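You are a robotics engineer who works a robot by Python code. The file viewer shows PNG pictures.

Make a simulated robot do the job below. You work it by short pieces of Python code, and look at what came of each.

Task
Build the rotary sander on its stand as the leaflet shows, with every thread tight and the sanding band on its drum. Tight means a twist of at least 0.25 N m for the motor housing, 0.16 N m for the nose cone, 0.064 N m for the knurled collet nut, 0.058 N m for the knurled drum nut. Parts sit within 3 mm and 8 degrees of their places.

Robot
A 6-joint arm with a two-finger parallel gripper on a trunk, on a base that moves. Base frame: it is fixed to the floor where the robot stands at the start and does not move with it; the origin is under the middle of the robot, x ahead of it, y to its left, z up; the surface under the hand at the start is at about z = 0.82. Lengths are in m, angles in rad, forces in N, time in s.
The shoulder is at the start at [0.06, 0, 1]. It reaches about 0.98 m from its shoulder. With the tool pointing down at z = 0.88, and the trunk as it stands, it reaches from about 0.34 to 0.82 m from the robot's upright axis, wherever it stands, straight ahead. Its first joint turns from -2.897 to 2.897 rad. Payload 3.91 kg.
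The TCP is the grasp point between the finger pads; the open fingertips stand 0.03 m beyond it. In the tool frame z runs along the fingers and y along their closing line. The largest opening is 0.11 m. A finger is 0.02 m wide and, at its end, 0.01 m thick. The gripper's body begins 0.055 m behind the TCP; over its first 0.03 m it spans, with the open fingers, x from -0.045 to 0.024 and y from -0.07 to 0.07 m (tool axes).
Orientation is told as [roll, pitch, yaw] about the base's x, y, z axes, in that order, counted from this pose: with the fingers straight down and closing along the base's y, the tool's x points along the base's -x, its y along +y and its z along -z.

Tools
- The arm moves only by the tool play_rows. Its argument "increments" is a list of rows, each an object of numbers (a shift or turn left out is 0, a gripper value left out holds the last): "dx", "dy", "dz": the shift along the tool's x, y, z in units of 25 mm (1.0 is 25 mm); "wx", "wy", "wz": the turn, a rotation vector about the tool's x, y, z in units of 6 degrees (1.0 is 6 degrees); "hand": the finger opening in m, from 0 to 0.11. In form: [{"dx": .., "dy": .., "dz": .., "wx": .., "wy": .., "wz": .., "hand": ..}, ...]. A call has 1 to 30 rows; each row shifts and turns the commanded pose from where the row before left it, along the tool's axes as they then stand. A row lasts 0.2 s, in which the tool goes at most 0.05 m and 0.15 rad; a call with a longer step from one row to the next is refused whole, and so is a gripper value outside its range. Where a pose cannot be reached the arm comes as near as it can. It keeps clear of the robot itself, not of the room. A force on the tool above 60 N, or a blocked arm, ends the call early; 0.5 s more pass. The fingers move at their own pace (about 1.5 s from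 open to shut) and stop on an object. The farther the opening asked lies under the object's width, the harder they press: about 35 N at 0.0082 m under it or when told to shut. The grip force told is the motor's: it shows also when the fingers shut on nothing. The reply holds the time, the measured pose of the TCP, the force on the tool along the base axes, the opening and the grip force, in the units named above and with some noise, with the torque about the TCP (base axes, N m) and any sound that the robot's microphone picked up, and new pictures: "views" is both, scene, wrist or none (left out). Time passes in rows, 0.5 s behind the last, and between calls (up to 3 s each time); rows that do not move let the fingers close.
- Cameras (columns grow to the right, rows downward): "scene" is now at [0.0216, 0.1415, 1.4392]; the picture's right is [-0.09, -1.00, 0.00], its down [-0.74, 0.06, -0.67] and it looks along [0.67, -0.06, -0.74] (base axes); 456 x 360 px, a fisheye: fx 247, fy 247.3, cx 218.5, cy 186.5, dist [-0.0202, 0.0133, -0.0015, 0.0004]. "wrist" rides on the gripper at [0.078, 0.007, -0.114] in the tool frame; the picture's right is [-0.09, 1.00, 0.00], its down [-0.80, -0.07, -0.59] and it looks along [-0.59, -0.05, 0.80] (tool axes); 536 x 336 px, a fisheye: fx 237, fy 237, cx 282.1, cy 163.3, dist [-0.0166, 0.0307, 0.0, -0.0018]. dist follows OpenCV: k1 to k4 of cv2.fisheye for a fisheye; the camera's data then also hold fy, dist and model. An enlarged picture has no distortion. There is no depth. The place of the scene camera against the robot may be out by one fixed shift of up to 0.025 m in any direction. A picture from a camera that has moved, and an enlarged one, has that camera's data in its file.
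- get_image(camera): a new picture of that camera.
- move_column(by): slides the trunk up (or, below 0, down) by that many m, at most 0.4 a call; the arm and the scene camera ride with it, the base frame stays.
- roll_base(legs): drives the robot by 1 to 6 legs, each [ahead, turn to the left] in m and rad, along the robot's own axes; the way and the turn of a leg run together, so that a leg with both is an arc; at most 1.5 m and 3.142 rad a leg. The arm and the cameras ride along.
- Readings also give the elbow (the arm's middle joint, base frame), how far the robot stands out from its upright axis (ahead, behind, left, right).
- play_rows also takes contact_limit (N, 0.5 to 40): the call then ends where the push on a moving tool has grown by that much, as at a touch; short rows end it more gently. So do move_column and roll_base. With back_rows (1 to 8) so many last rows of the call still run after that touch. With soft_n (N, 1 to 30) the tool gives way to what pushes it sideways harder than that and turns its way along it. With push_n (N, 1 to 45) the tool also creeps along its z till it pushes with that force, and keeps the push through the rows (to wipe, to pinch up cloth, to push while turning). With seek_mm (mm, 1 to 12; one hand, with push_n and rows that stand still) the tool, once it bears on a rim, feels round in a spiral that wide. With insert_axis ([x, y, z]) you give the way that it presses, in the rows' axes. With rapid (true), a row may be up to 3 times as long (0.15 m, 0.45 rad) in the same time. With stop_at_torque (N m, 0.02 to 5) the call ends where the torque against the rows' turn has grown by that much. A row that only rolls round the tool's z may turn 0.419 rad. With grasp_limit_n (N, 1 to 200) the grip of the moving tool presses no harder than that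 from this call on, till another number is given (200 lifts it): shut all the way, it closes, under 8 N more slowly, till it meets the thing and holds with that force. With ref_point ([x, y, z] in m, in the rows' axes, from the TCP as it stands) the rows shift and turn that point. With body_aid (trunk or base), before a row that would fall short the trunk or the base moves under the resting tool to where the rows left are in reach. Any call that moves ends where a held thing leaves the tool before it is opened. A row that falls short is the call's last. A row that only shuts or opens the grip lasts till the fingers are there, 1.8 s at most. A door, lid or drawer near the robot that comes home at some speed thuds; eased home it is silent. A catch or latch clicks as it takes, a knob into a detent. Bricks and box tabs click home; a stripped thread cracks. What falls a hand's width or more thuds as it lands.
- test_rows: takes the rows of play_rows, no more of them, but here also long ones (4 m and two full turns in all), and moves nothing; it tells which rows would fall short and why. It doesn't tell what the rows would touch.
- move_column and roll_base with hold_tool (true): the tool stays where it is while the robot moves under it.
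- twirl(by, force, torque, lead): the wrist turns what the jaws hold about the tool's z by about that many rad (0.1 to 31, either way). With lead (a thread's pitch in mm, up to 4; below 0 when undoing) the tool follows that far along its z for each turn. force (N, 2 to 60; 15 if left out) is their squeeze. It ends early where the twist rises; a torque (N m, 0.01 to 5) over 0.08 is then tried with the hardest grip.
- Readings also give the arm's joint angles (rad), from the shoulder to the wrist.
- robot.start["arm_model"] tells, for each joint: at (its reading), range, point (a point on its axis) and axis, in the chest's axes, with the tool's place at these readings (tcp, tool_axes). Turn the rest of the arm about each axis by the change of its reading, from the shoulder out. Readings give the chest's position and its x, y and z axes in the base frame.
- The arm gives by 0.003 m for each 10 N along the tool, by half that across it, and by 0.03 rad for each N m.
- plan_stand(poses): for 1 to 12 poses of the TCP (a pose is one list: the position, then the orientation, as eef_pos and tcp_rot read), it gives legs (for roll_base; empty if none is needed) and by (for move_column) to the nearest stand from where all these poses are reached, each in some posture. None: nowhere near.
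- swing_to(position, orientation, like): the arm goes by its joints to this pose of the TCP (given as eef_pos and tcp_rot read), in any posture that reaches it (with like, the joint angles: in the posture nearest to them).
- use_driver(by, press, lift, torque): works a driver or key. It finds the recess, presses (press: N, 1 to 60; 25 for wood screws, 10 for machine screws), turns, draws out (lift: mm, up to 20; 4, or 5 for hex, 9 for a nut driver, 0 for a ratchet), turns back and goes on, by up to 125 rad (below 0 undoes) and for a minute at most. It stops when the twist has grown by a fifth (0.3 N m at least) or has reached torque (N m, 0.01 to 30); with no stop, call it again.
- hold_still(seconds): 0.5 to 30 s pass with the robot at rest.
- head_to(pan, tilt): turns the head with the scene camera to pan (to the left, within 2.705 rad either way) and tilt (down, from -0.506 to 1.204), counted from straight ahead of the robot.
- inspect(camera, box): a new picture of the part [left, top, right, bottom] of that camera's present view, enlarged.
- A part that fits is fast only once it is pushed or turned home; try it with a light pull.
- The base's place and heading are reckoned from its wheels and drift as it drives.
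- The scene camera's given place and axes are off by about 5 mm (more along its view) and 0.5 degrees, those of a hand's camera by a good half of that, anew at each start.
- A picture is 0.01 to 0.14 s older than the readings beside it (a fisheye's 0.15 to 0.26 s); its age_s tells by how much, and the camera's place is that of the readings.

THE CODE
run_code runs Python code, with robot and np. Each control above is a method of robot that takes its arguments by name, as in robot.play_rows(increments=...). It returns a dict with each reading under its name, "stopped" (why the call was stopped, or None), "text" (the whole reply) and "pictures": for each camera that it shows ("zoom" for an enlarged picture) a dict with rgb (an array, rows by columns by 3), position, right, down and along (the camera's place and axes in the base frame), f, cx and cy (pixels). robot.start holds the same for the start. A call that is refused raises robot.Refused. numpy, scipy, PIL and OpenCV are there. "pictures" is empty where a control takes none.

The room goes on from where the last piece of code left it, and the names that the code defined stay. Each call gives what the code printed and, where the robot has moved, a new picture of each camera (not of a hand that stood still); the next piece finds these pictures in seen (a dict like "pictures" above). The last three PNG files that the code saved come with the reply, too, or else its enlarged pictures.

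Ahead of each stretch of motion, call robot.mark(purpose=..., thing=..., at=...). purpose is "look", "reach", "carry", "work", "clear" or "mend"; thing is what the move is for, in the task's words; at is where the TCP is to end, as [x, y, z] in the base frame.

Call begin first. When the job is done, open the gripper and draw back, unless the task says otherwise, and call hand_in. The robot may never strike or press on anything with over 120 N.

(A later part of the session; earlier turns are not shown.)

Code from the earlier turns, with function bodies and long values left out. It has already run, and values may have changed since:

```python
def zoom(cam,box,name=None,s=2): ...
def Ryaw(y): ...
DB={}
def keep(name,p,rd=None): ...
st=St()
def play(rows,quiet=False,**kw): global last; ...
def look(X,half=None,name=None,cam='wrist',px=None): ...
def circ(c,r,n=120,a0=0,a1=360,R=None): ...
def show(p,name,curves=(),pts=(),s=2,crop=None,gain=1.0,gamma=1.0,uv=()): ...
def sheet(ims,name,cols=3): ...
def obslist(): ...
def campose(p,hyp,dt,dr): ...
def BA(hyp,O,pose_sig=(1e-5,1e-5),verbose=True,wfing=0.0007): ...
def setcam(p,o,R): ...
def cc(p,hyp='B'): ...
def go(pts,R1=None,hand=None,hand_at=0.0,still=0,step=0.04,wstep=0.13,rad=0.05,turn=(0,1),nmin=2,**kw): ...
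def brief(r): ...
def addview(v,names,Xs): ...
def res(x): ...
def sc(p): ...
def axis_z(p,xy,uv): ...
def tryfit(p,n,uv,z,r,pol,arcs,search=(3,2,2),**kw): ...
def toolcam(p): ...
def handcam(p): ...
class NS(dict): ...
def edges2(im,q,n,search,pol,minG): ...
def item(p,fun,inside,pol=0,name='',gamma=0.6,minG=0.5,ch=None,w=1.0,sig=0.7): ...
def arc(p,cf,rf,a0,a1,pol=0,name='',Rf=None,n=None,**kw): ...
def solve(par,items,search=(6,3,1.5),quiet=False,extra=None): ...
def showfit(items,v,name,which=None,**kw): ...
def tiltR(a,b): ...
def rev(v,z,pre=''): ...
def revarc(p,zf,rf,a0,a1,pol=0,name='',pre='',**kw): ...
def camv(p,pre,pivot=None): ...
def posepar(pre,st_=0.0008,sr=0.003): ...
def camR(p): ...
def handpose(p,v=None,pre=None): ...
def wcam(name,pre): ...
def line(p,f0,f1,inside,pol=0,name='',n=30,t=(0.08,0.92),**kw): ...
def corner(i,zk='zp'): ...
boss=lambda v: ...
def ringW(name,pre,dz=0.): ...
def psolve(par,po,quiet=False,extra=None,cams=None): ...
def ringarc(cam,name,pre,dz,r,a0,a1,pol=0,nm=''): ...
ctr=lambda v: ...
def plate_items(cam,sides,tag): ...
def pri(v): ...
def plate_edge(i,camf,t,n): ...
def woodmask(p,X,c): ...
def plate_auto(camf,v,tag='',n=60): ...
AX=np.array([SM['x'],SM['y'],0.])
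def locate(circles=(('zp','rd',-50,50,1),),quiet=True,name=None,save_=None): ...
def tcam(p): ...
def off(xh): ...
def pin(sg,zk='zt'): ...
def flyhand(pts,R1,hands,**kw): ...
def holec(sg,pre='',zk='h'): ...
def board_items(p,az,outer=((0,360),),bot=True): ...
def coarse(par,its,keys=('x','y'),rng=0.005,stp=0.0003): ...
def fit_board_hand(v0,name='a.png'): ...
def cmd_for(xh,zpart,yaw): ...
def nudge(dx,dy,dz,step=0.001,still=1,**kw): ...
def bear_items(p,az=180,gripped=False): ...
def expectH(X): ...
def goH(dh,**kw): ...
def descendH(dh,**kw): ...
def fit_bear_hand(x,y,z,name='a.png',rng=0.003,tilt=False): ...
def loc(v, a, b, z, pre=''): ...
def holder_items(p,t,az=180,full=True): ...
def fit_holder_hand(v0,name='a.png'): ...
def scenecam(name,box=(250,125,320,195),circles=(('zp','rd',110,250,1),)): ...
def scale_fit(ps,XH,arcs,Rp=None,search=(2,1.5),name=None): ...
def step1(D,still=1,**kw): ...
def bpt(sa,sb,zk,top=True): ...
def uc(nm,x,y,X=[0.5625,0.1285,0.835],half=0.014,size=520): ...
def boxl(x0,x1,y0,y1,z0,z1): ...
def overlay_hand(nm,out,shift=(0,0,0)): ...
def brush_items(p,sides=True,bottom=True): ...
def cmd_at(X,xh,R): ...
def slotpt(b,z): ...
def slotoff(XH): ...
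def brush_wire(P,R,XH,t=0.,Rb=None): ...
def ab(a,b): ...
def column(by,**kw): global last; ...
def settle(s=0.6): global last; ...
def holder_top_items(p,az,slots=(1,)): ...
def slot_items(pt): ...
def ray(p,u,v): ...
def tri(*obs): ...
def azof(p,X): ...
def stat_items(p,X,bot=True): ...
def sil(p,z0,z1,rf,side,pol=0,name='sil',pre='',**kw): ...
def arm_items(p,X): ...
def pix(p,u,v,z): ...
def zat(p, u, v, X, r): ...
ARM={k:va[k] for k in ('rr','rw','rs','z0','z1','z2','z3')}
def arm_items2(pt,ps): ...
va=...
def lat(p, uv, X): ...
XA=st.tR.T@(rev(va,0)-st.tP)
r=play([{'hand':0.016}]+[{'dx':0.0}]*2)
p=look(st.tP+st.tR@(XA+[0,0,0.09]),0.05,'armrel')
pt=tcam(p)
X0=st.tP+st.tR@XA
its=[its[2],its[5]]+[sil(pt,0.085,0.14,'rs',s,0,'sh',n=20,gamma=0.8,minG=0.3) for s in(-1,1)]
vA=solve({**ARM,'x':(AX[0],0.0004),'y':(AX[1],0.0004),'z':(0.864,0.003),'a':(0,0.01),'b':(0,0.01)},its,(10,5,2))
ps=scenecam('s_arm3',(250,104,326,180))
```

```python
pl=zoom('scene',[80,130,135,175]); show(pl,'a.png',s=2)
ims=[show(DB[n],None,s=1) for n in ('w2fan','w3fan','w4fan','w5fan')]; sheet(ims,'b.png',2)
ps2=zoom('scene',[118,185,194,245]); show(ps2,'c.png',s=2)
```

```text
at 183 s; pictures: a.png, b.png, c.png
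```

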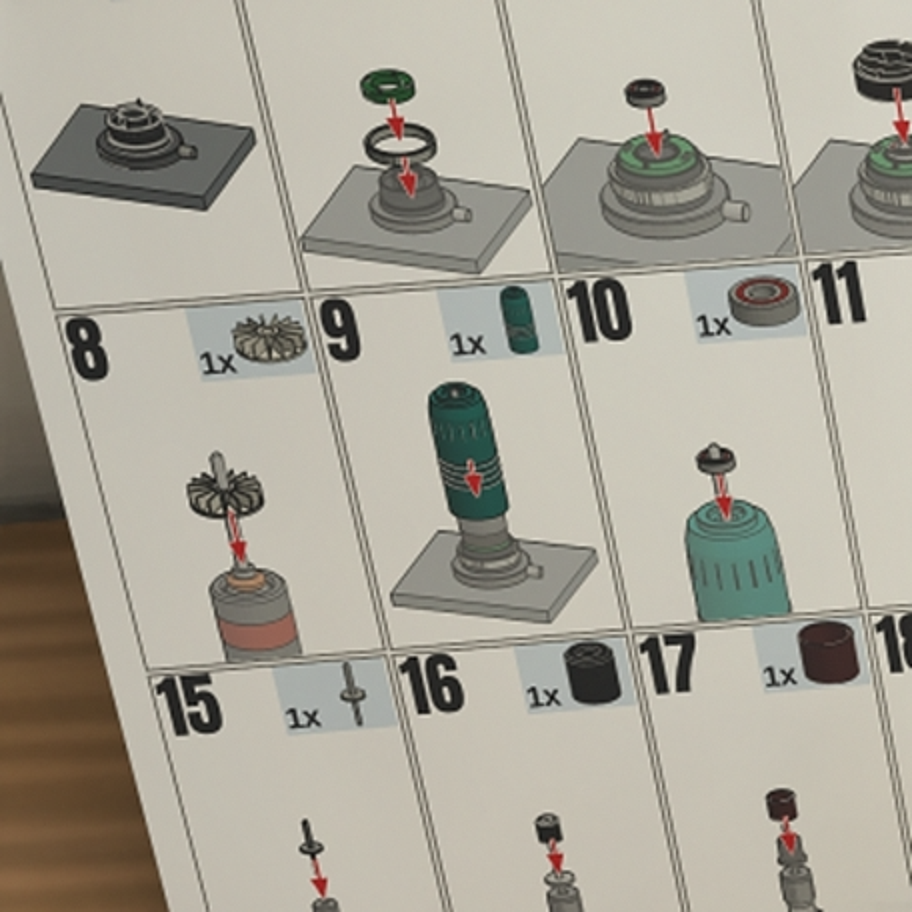

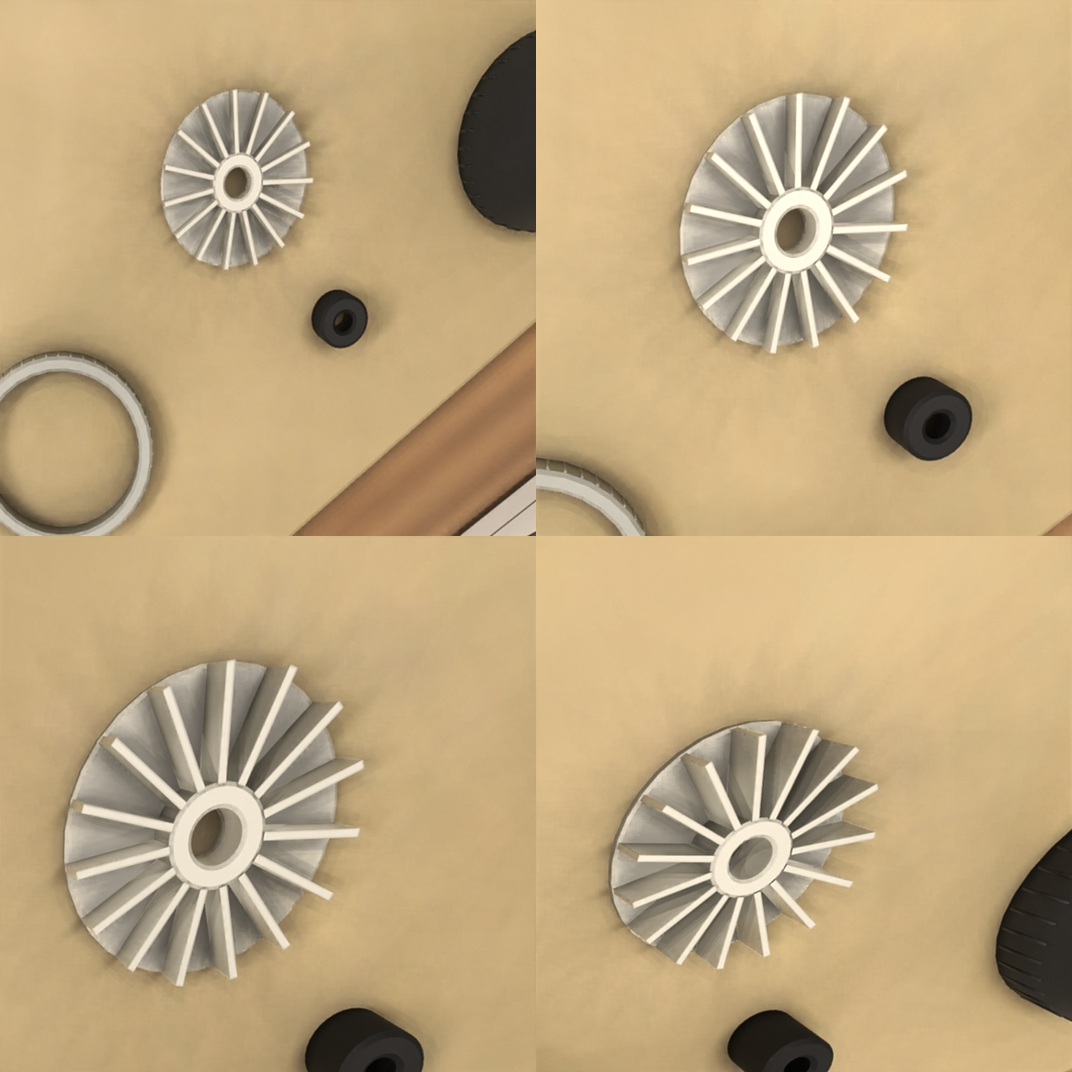

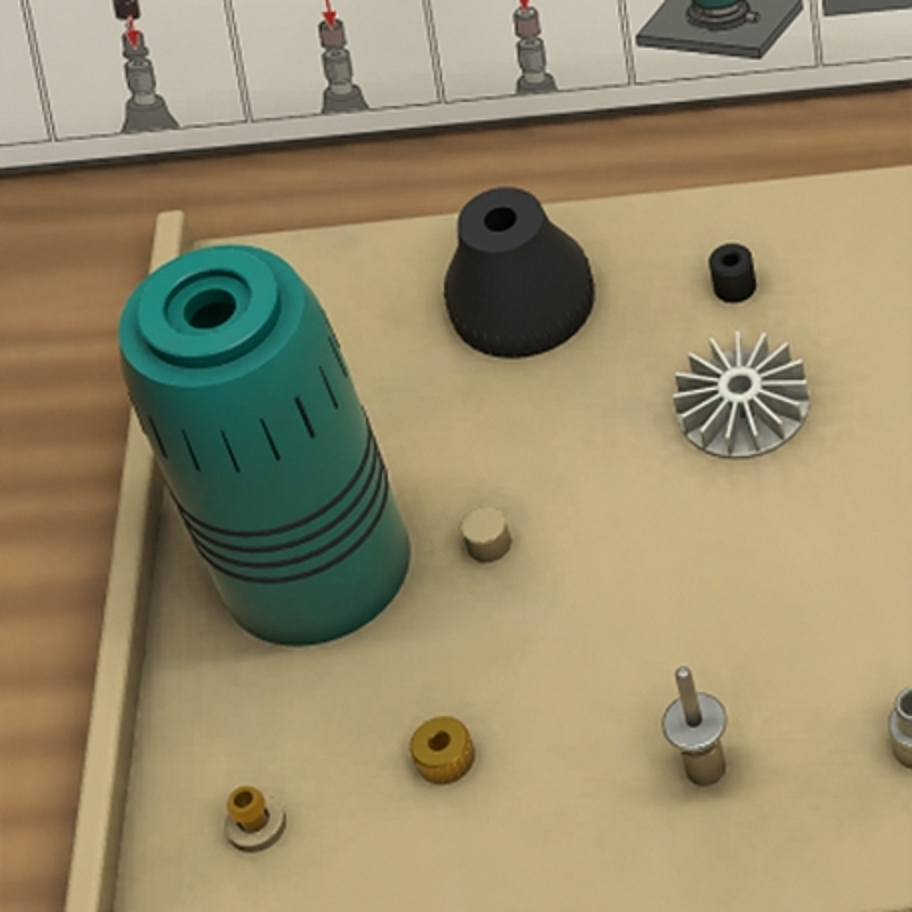

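```python
def fan_items(p,X,blades=range(15),base=True):
    a=azof(p,X); k=dict(gamma=1.0,minG=0.5)
    its=[revarc(p,'h','ri',0,360,1,'hole',n=50,**k)]
    if base: its+=[revarc(p,'hb','rb',a-50,a+50,0,'base',**k)]
    def bp(v,j,r,s):
        t=v.t+j*2*np.pi/15; return rev(v,0)+tiltR(v.get('a',0),v.get('b',0))@np.array([r*np.cos(t)-s*v.w*np.sin(t),r*np.sin(t)+s*v.w*np.cos(t),v.hz])
    for j in blades:
        for s in(-1,1): its.append(line(p,lambda v,j=j,s=s:bp(v,j,0.008,s),lambda v,j=j,s=s:bp(v,j,0.016,s),lambda v,j=j:bp(v,j,0.012,0),-1,'',n=6,**k))
    return its
p4=cc(DB['w4fan']); p5=cc(DB['w5fan']); p3=cc(DB['w3fan'])
Xf,e=tri((p3,797-536,230),(p4,217,835-536),(p5,752-536,857-536)); print(Xf,e)
tips=[(230,661),(292,667),(338,704),(361,764),(358,832),(330,895),(286,946),(233,977),(180,984),(133,968)]
T=np.array([pix(p4,2*u,2*(v-536),Xf[2]) for u,v in tips]); c4=pix(p4,2*217,2*(835-536),Xf[2]); d=T-c4
ang=np.arctan2(d[:,1],d[:,0]); print(np.linalg.norm(d,axis=1)*1000, np.degrees(ang)%24)
t0=np.radians(np.median(np.degrees(ang)%24))
its=fan_items(p4,c4)
vf=solve(dict(x=(c4[0],0.002),y=(c4[1],0.002),z=0.828,h=(Xf[2]-0.828,0.002),hz=(Xf[2]-0.828-0.0005,0.002),ri=(0.0034,0.0005),rb=(0.0175,0.001),hb=0.001,t=(t0,0.05),w=(0.0005,0.0002)),its,(4,3,2),quiet=True)
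print({k:round(float(x)*1000,2) for k,x in vf.items()}); showfit(its,vf,'a.png',gamma=1.3)
```

```text
[0.5588 0.2514 0.8363] [array([ 0.3, -4.8]), array([0.5, 3.2]), array([-1.7,  1.8])]
[18.3249 18.3186 18.3085 18.3873 18.6403 18.5807 18.707  18.8105 18.714  18.5064] [21.7887 21.6078 21.6919 21.103  20.9664 21.3572 21.3051 21.4844 22.3141 23.0221]
{'z': 828.0, 'hb': 1.0, 'x': 558.22, 'y': 250.78, 'h': 9.93, 'hz': 10.37, 'ri': 3.28, 'rb': 17.21, 't': 378.17, 'w': 0.49}
at 183 s; pictures: a.png
```

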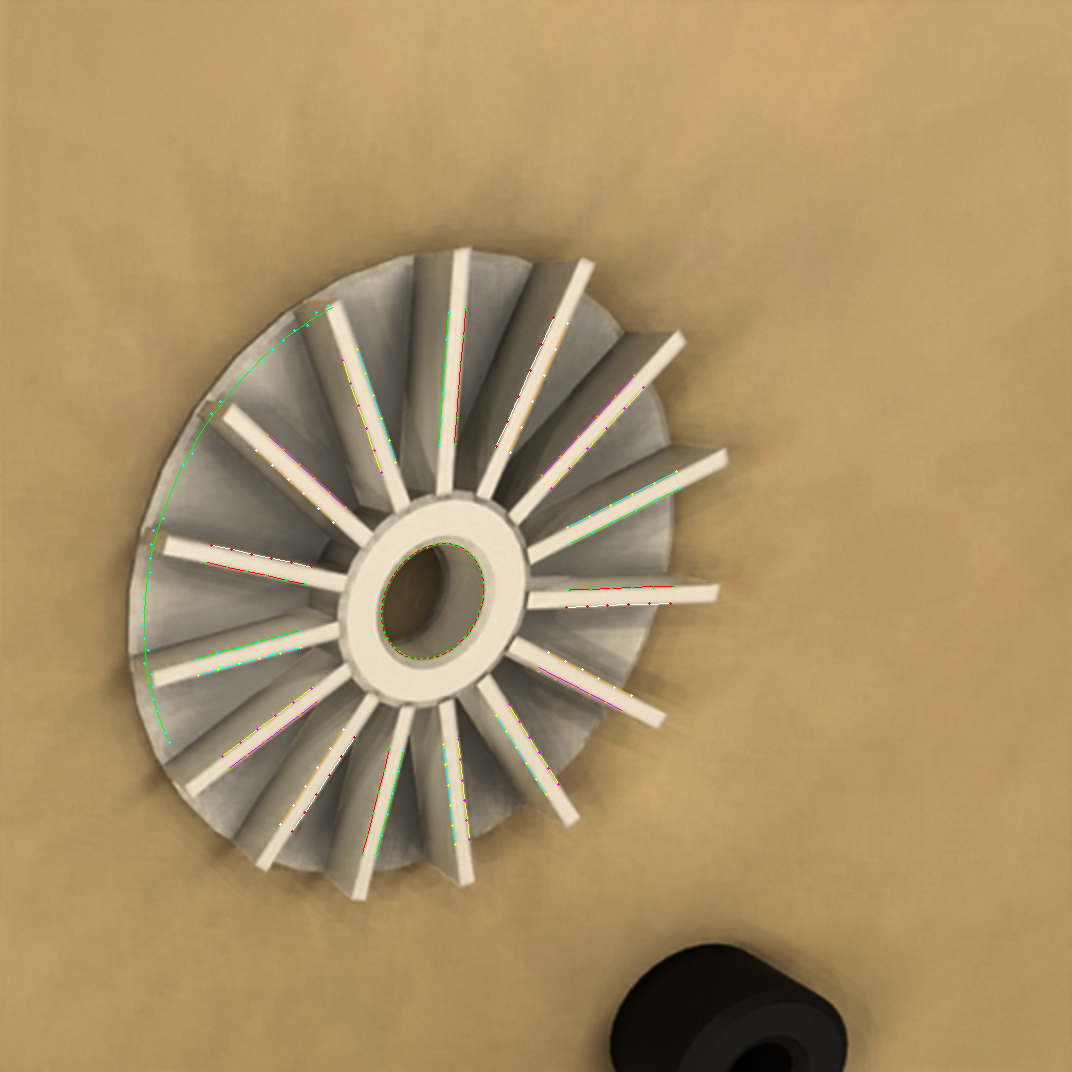

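```python
fx=np.array([0.5585,0.2511]); FAN={k:vf[k] for k in ('h','hz','ri','rb','hb','w')}
OFFS=np.array([0.0005,-0.0018,0.0005])
R5=Ryaw(-0.354)
hov=np.r_[fx,0.882]-OFFS
robot.mark(purpose='reach',thing='fan',at=[float(fx[0]),float(fx[1]),0.8595])
flyhand([st.P+[0,0,0.085],hov+[0.02,-0.02,0.10],hov],R5,[(0.2,0.048)],turn=(0.15,0.85),still=4,rad=0.04,step=0.045)
p=look([fx[0],fx[1],0.833],0.03,'fanhov'); pw=cc(p)
its=fan_items(pw,fx)[:1]+fan_items(pw,fx)[2:]
par={**FAN,'x':(fx[0],0.003),'y':(fx[1],0.003),'z':0.828,'t':(vf.t,0.05)}
v=solve(coarse(par,its[:13],rng=0.003),its,(4,3,2),quiet=True); showfit(its,v,'a.png',gamma=1.2)
print(v.x,v.y,np.degrees(v.t),expectH([v.x,v.y,0.828])*1000)
```

```text
t=187.5 P=[0.5585, 0.2529, 0.8828] rot=[-0.002, 0.0, -0.354] F=[-0.1, -1.0, -0.2] T=[0.01, -0.01, -0.01] gap=0.0476 grip=0.0 meanF=[0.17, 0.2, -0.15]
  rows 20 meas-cmd [0.5 0.  1.3]
0.5589738969333642 0.2511102660324746 21.644930593557596 [  1.0649  -1.4049 -54.8029]
at 188 s; pictures: scene, wrist, a.png
```

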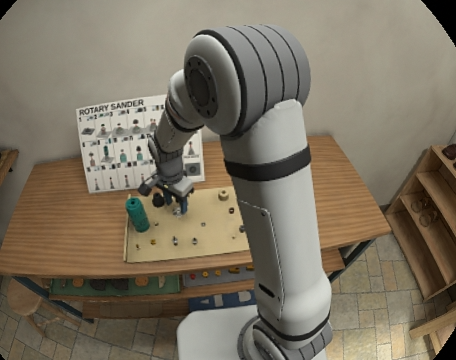

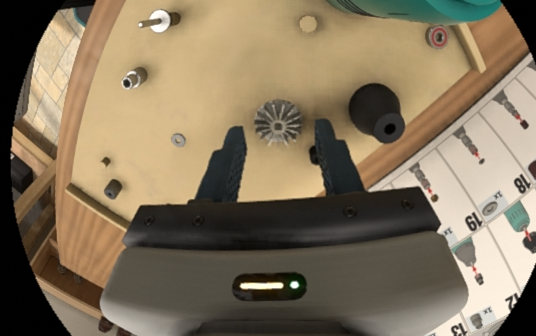

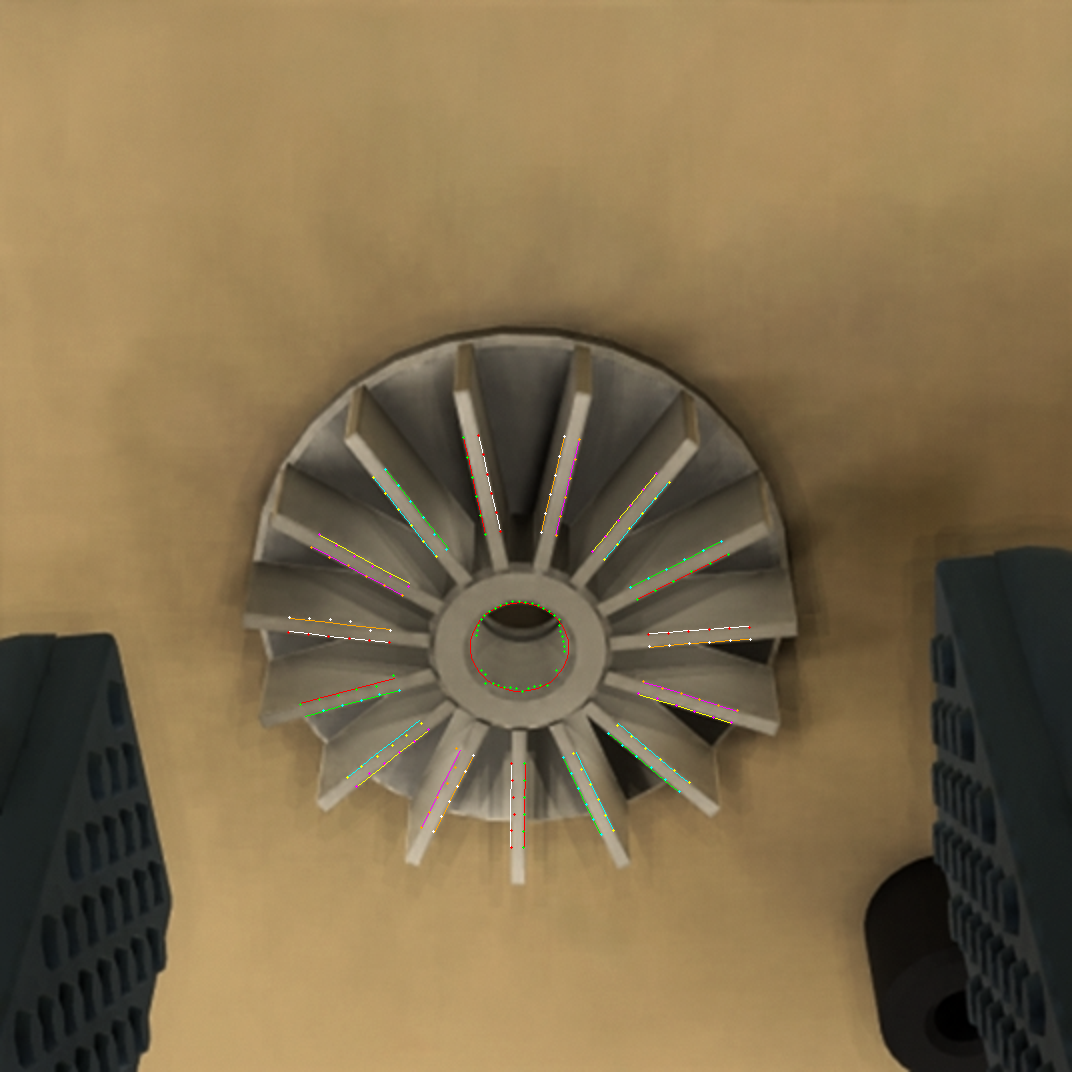

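```python
for nm,X,h in (('f_nose',[0.578,0.325,0.845],0.035),('f_bear',[0.538,0.394,0.83],0.03),('f_mand',[0.452,0.222,0.85],0.03),('f_spin',[0.471,0.172,0.84],0.025),('f_wash',[0.535,0.1644,0.83],0.02),('f_cnut',[0.5425,0.0495,0.835],0.02),('f_hous',[0.484,0.345,0.86],0.06)): look(X,h,nm)
eh=expectH([v.x,v.y,0.828]); FANt=v.t
descendH([eh[0],eh[1],-0.0228],step=0.01,hand=0.043,hand_at=0.5,still=2)
p=look([fx[0],fx[1],0.833],0.03,'fanlow'); show(p,'a.png',s=1.5); print(expectH([v.x,v.y,0.828])*1000)
```

```text
t=189.0 P=[0.5586, 0.2487, 0.8585] rot=[-0.001, -0.001, -0.354] F=[0.2, 0.4, 0.0] T=[-0.01, -0.01, -0.02] gap=0.0435 grip=0.0 meanF=[0.03, -0.27, -0.02]
  rows 6 meas-cmd mm [ 0.09 -2.51 -0.2 ] mrad [-1.3 -0.6 -0. ]
[ -0.5153   2.4209 -30.4971]
at 189 s; pictures: scene, wrist, a.png
```

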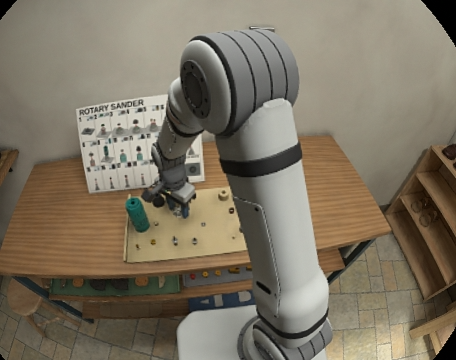

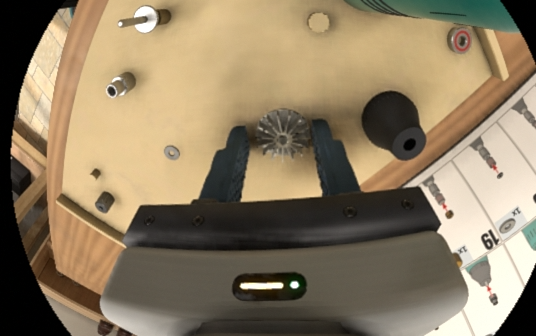

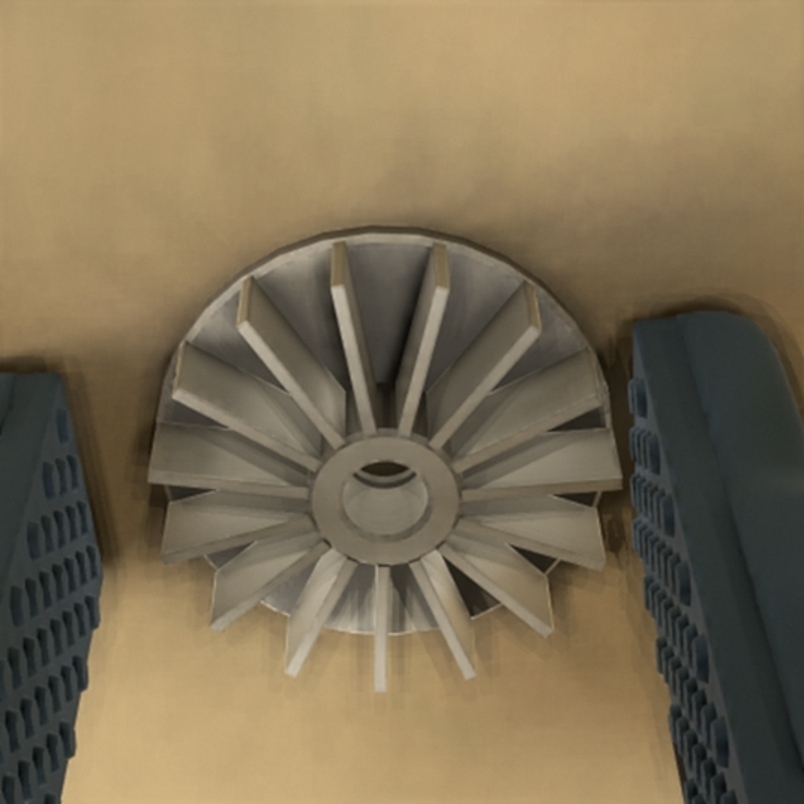

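```python
r=play([{'hand':0.031}]+[{'dx':0.0}]*3,grasp_limit_n=12)
p=look([fx[0],fx[1],0.833],0.03,'fanhold'); ph=handcam(p)
X0=np.array([-0.0005,0.0,-0.0305]); tH=FANt+0.354
def fan_fit(ph,X0,tH,**kw):
    a=azof(ph,X0); k=dict(gamma=1.0,minG=0.5)
    its=fan_items(ph,X0)[2:]+[revarc(ph,'h','rhub',a+110,a+250,-1,'hub',**k),revarc(ph,'hb','rb',a-45,a+45,0,'base',**k)]
    par={**FAN,'rhub':(0.0058,0.0005),'rb':(0.0184,0.0005),'hb':0.0,'x':(X0[0],0.002),'y':(X0[1],0.002),'z':(X0[2],0.001),'t':(tH,0.1),'a':(0,0.03),'b':(0,0.03),**kw}
    return solve(coarse(par,its[:12],rng=0.002),its,(4,3,2),quiet=True),its
vh2,its=fan_fit(ph,X0,tH); showfit(its,vh2,'a.png',gamma=1.0); print({k:round(float(x)*1000,2) for k,x in vh2.items()})
```

```text
t=190.5 P=[0.5589, 0.2489, 0.8582] rot=[-0.001, -0.001, -0.354] F=[0.5, -0.2, 0.1] T=[-0.01, -0.02, -0.03] gap=0.0354 grip=10.1 meanF=[-0.05, -0.2, -0.13]
{'h': 9.93, 'hz': 10.37, 'ri': 3.28, 'hb': 0.0, 'w': 0.49, 'rb': 20.75, 'rhub': 6.36, 'x': 6.29, 'y': -0.77, 'z': -42.98, 't': 747.22, 'a': 2.57, 'b': -4.48}
at 191 s; pictures: scene, wrist, a.png
```

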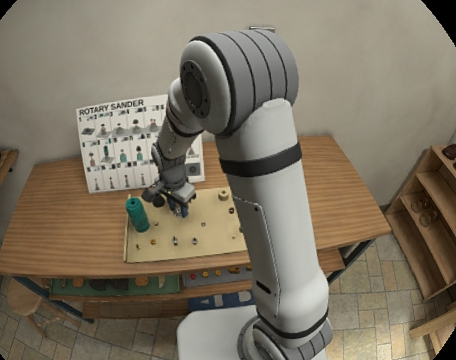

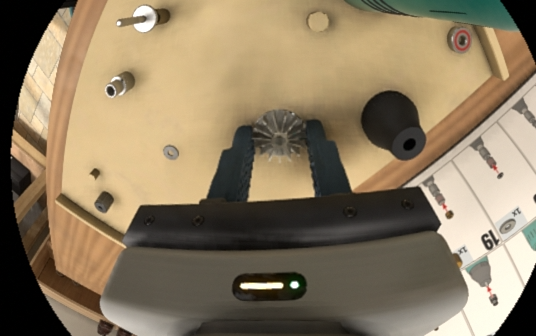

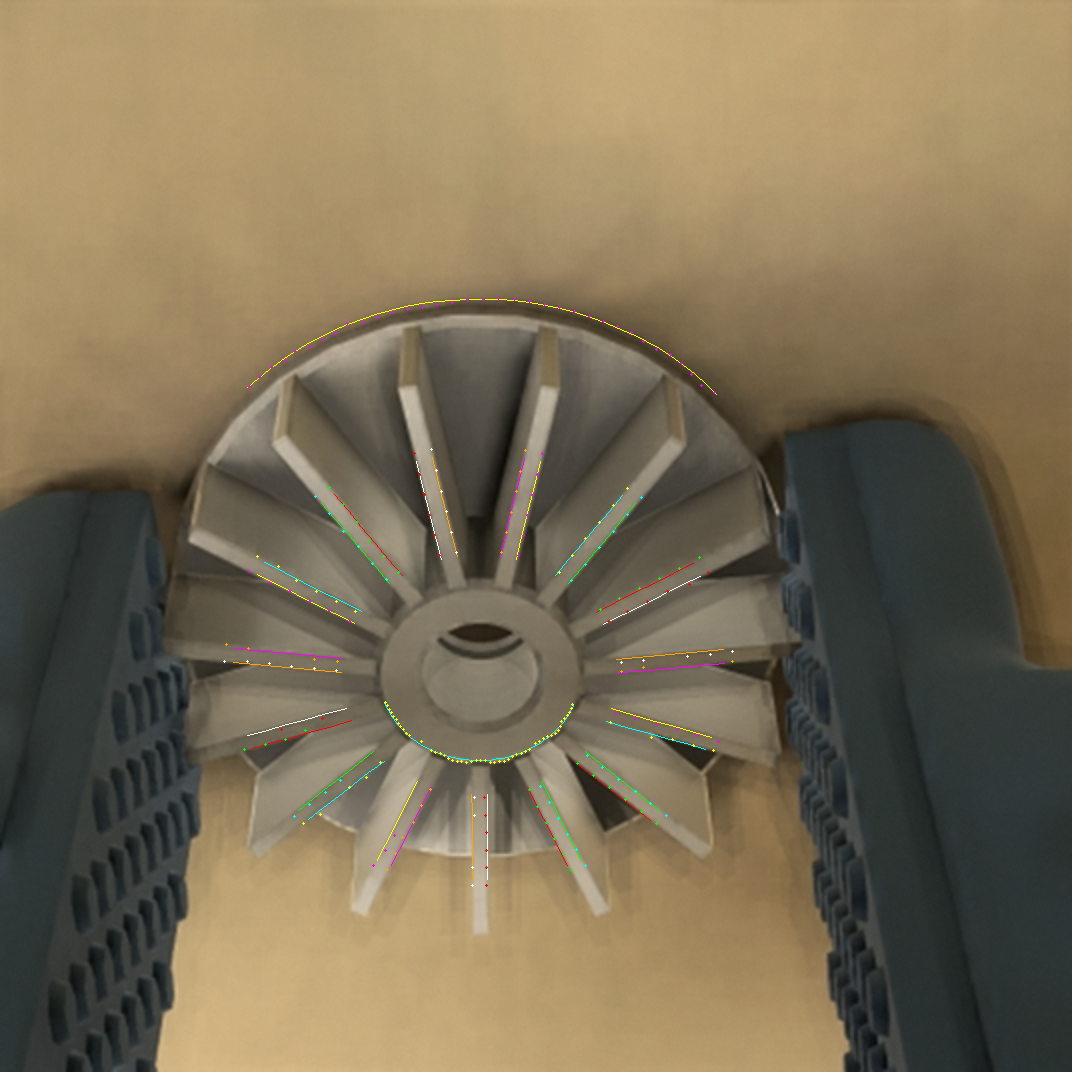

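```python
vh2,its=fan_fit(ph,X0,tH,z=-0.0304,w=(0.0005,0.0002),h=(0.0097,0.0003),hz=0.0097,a=0,b=0); print({k:round(float(x)*1000,2) for k,x in vh2.items()})
XF=np.array([vh2.x,vh2.y,vh2.z])
top=rev(vA,0.1463); print('shaft top',top)
OFFS=np.array([0.002,-0.0019,0.0008])
tgt=cmd_at([top[0],top[1],1.020],XF,st.R)
robot.mark(purpose='carry',thing='fan',at=[float(x) for x in tgt-[0,0,0.073]])
go([st.P+[0,0,0.07],tgt+[-0.08,0.08,0.012],tgt],still=4,rad=0.05,step=0.045)
locate()
p=look(st.tP+st.tR@(XF+[0,0,-0.005]),0.035,'fanhov2'); ph=handcam(p); pt=tcam(p)
v3,its=fan_fit(ph,XF,vh2.t,z=-0.0304,w=vh2.w,hz=0.0097,a=0,b=0); print(v3.x,v3.y)
show(pt,'a.png',curves=[np.array([rev(vA,0.08),top])])
ps=scenecam('s_fan',(250,104,326,180)); show(ps,'b.png',curves=[np.array([rev(vA,0.08),top]),circ(st.tP+st.tR@XF,0.018)],crop=(100,20,356,300),s=3)
```

```text
{'hz': 9.7, 'ri': 3.28, 'hb': 0.0, 'z': -30.4, 'a': 0.0, 'b': 0.0, 'h': 9.82, 'rb': 18.8, 'w': 0.44, 'rhub': 5.62, 'x': -0.83, 'y': -0.06, 't': 746.14}
shaft top [ 0.857  -0.0373  1.0111]
t=194.4 P=[0.8565, -0.0375, 1.0491] rot=[-0.001, -0.001, -0.354] F=[0.5, 0.4, 0.3] T=[0.0, 0.0, 0.01] gap=0.0354 grip=9.8 meanF=[0.07, -0.04, 0.2]
  rows 19 meas-cmd mm [ 0.71 -1.83 -0.5 ] mrad [-1.3 -0.6 -0. ]
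true [ 857.9   -37.83 1049.72] -cmd [ 2.11 -2.16  0.12] [0.1 0.4 2. ] -meas [ 1.4  -0.33  0.62] [1.3 1.  2. ] -A [ 0.99 -0.29  1.21] [ 4.1 -0.   1.6] n 241
-0.0009297794519684761 -4.979839461474237e-05
at 194 s; pictures: scene, wrist, a.png, b.png
```

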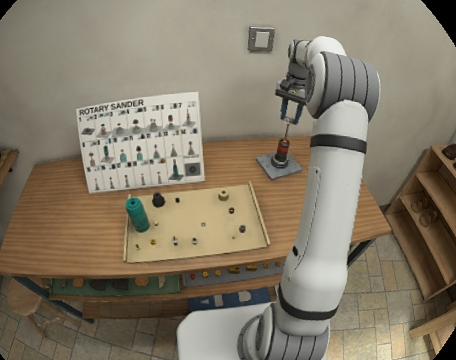

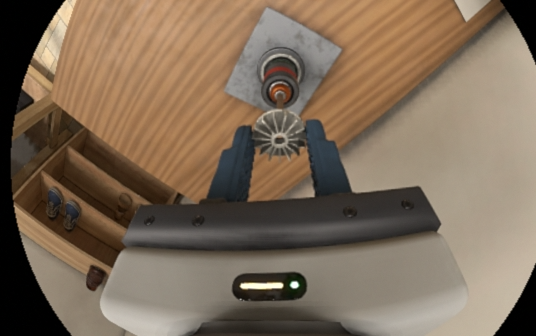

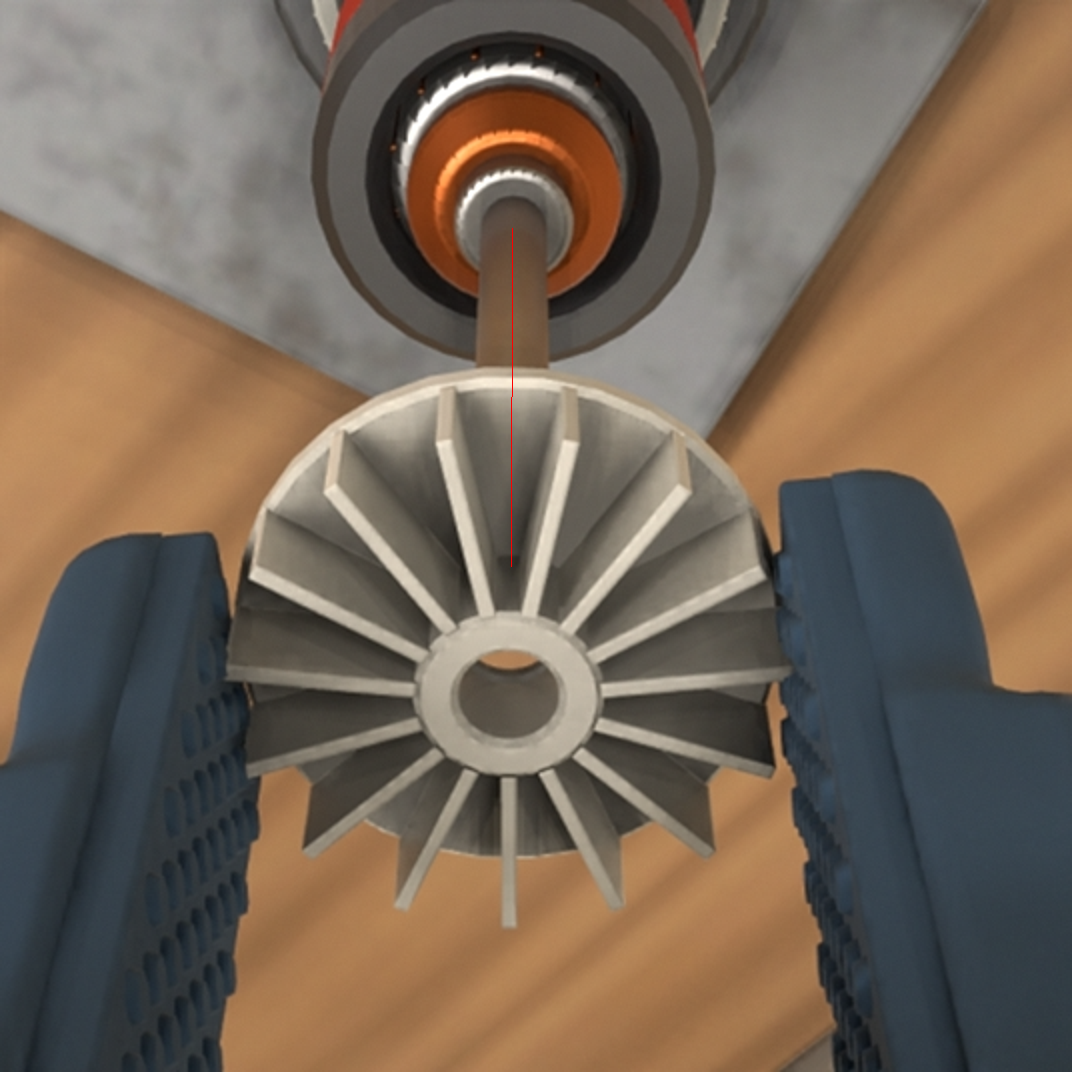

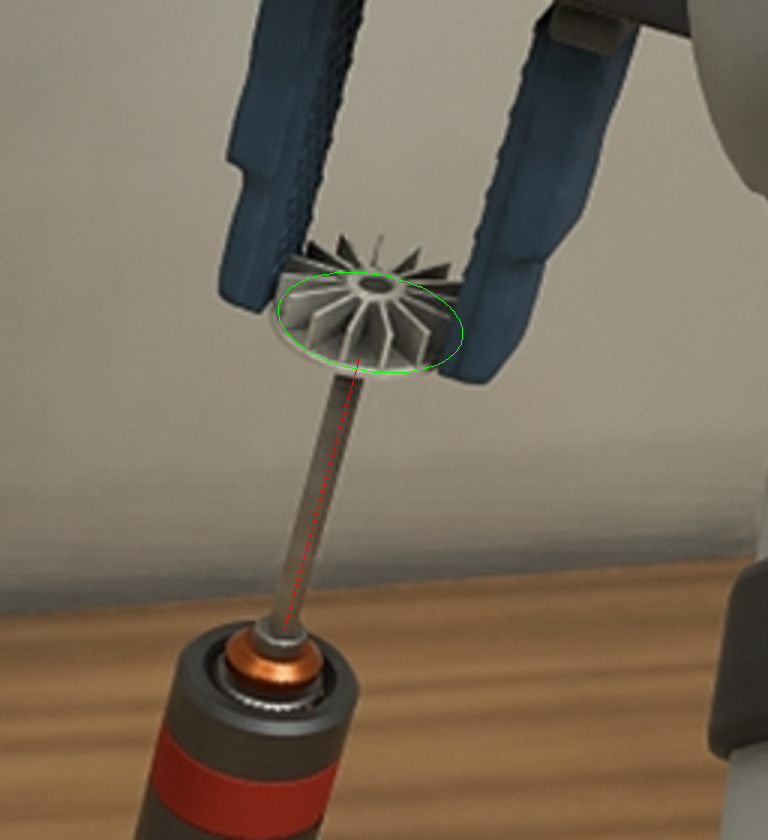

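```python
r=go([st.P+[0,0.0001,-0.02],st.P+[-0.0002,0.0001,-0.0725]],step=0.008,still=3,contact_limit=4,rad=0.003)
if r['stopped']: settle(0.6)
locate(); off(XF)
p=look(st.tP+st.tR@(XF+[0,0,0.005]),0.04,'fanon'); show(p,'a.png')
ps=scenecam('s_fan2',(250,104,326,180)); show(ps,'b.png',crop=(100,60,356,340),s=3)
```

```text
t=198.5 P=[0.8546, -0.037, 0.9768] rot=[-0.001, -0.001, -0.354] F=[0.7, 0.6, 1.0] T=[0.0, -0.01, 0.0] gap=0.0354 grip=9.3 meanF=[-0.06, 0.26, 0.61]
  rows 16 meas-cmd mm [-0.99 -1.43 -0.3 ] mrad [-1.3 -0.6 -0. ]
true [856.28 -37.09 976.9 ] -cmd [ 0.69 -1.52 -0.2 ] [-0.7  1.6  2. ] -meas [ 1.68 -0.09  0.1 ] [0.6 2.2 2. ] -A [-0.07  1.82 -0.28] [0.8 2.2 0.9] n 208
  part - axis: -0.38 -0.51  z 946.50
at 199 s; pictures: scene, wrist, a.png, b.png
```

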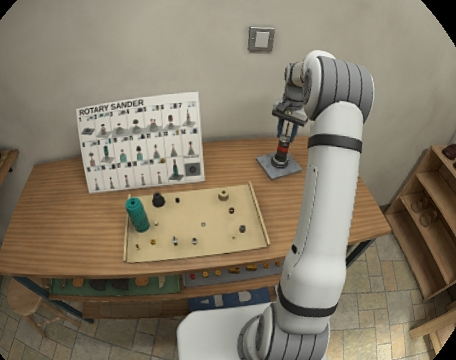

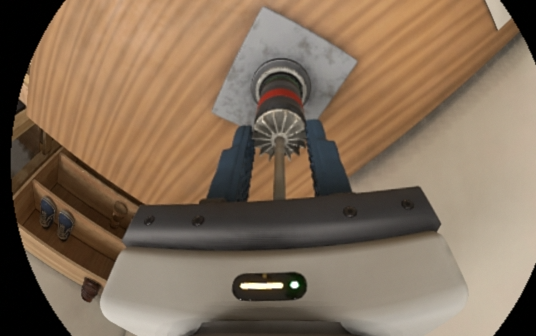

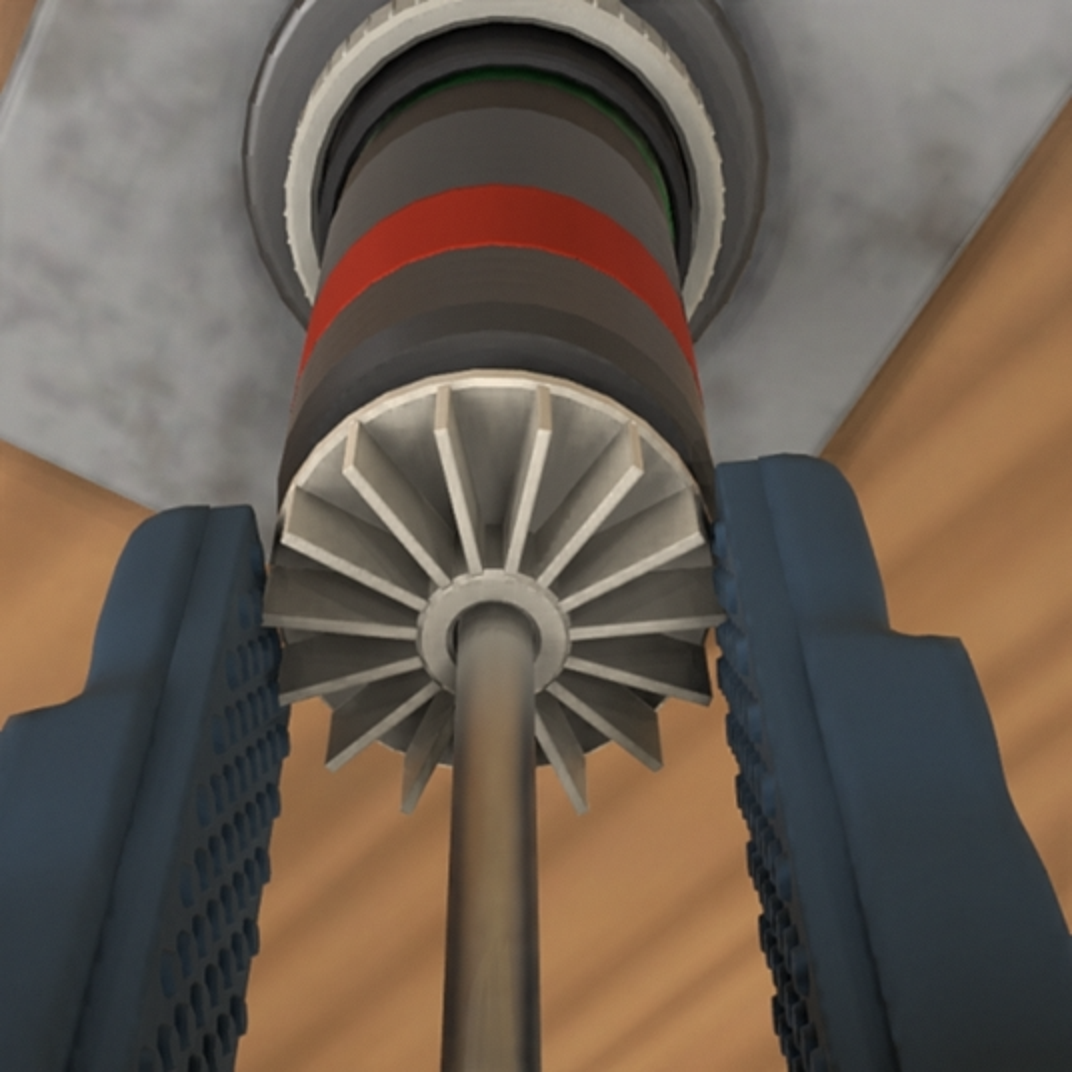

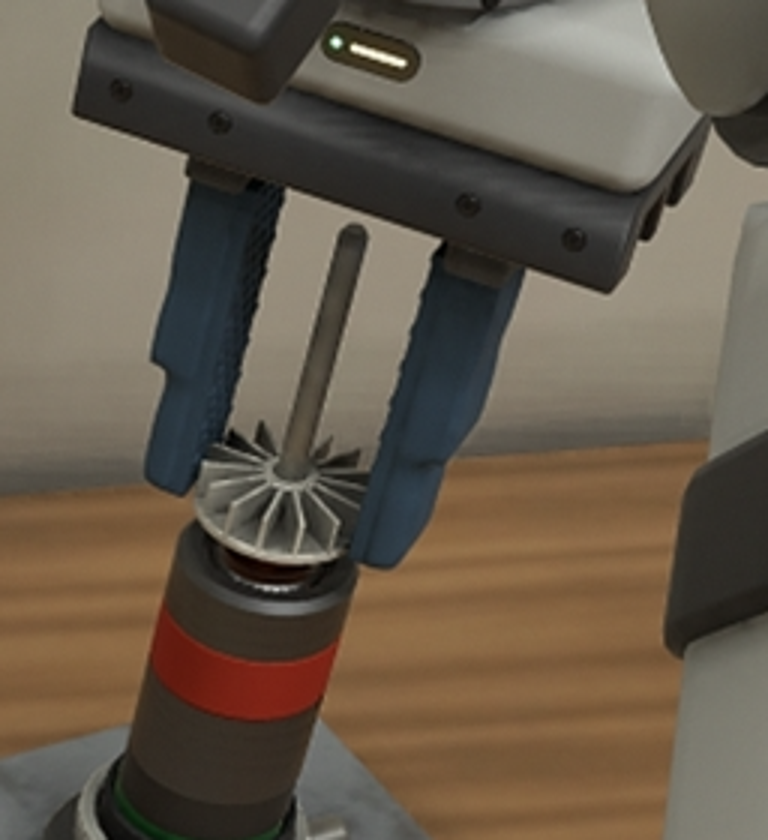

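```python
robot.mark(purpose='clear',thing='fan',at=[float(x) for x in st.P+[0,0,0.08]])
r=play([{'hand':0.046}]+[{'dx':0.0}]*2)
locate()
p=look(st.tP+st.tR@(XF+[0,0,0.005]),0.04,'fanrel'); pt=tcam(p)
Xw=st.tP+st.tR@XF
v4,its=fan_fit(pt,Xw,vh2.t-0.354,z=(Xw[2],0.003),x=(Xw[0],0.0002),y=(Xw[1],0.0003),w=vh2.w,hz=0.0097,a=0,b=0,rb=vh2.rb,rhub=vh2.rhub,h=vh2.h); print(v4.x,v4.y,v4.z)
ps=scenecam('s_fan3',(250,104,326,180)); show(ps,'a.png',crop=(100,60,356,340),s=3)
ph_=zoom('scene',[112,190,162,240]); keep('s_hous',ph_); show(ph_,'b.png',s=2); show(DB['f_hous'],'c.png')
```

```text
t=199.5 P=[0.8548, -0.037, 0.9765] rot=[-0.001, -0.001, -0.354] F=[-1.0, 0.3, -0.9] T=[0.01, 0.01, 0.0] gap=0.0453 grip=0.1 meanF=[0.0, -0.31, 0.05]
true [856.59 -37.02 976.61] -cmd [ 1.   -1.46 -0.49] [-0.9  2.6  1.8] -meas [ 1.79 -0.02  0.11] [0.4 3.2 1.8] -A [ 0.07  1.8  -0.26] [0.8 3.  0.8] n 202
0.8565833330878206 -0.03731623410161334 0.9453978025998953
at 200 s; pictures: scene, wrist, a.png, b.png, c.png
```

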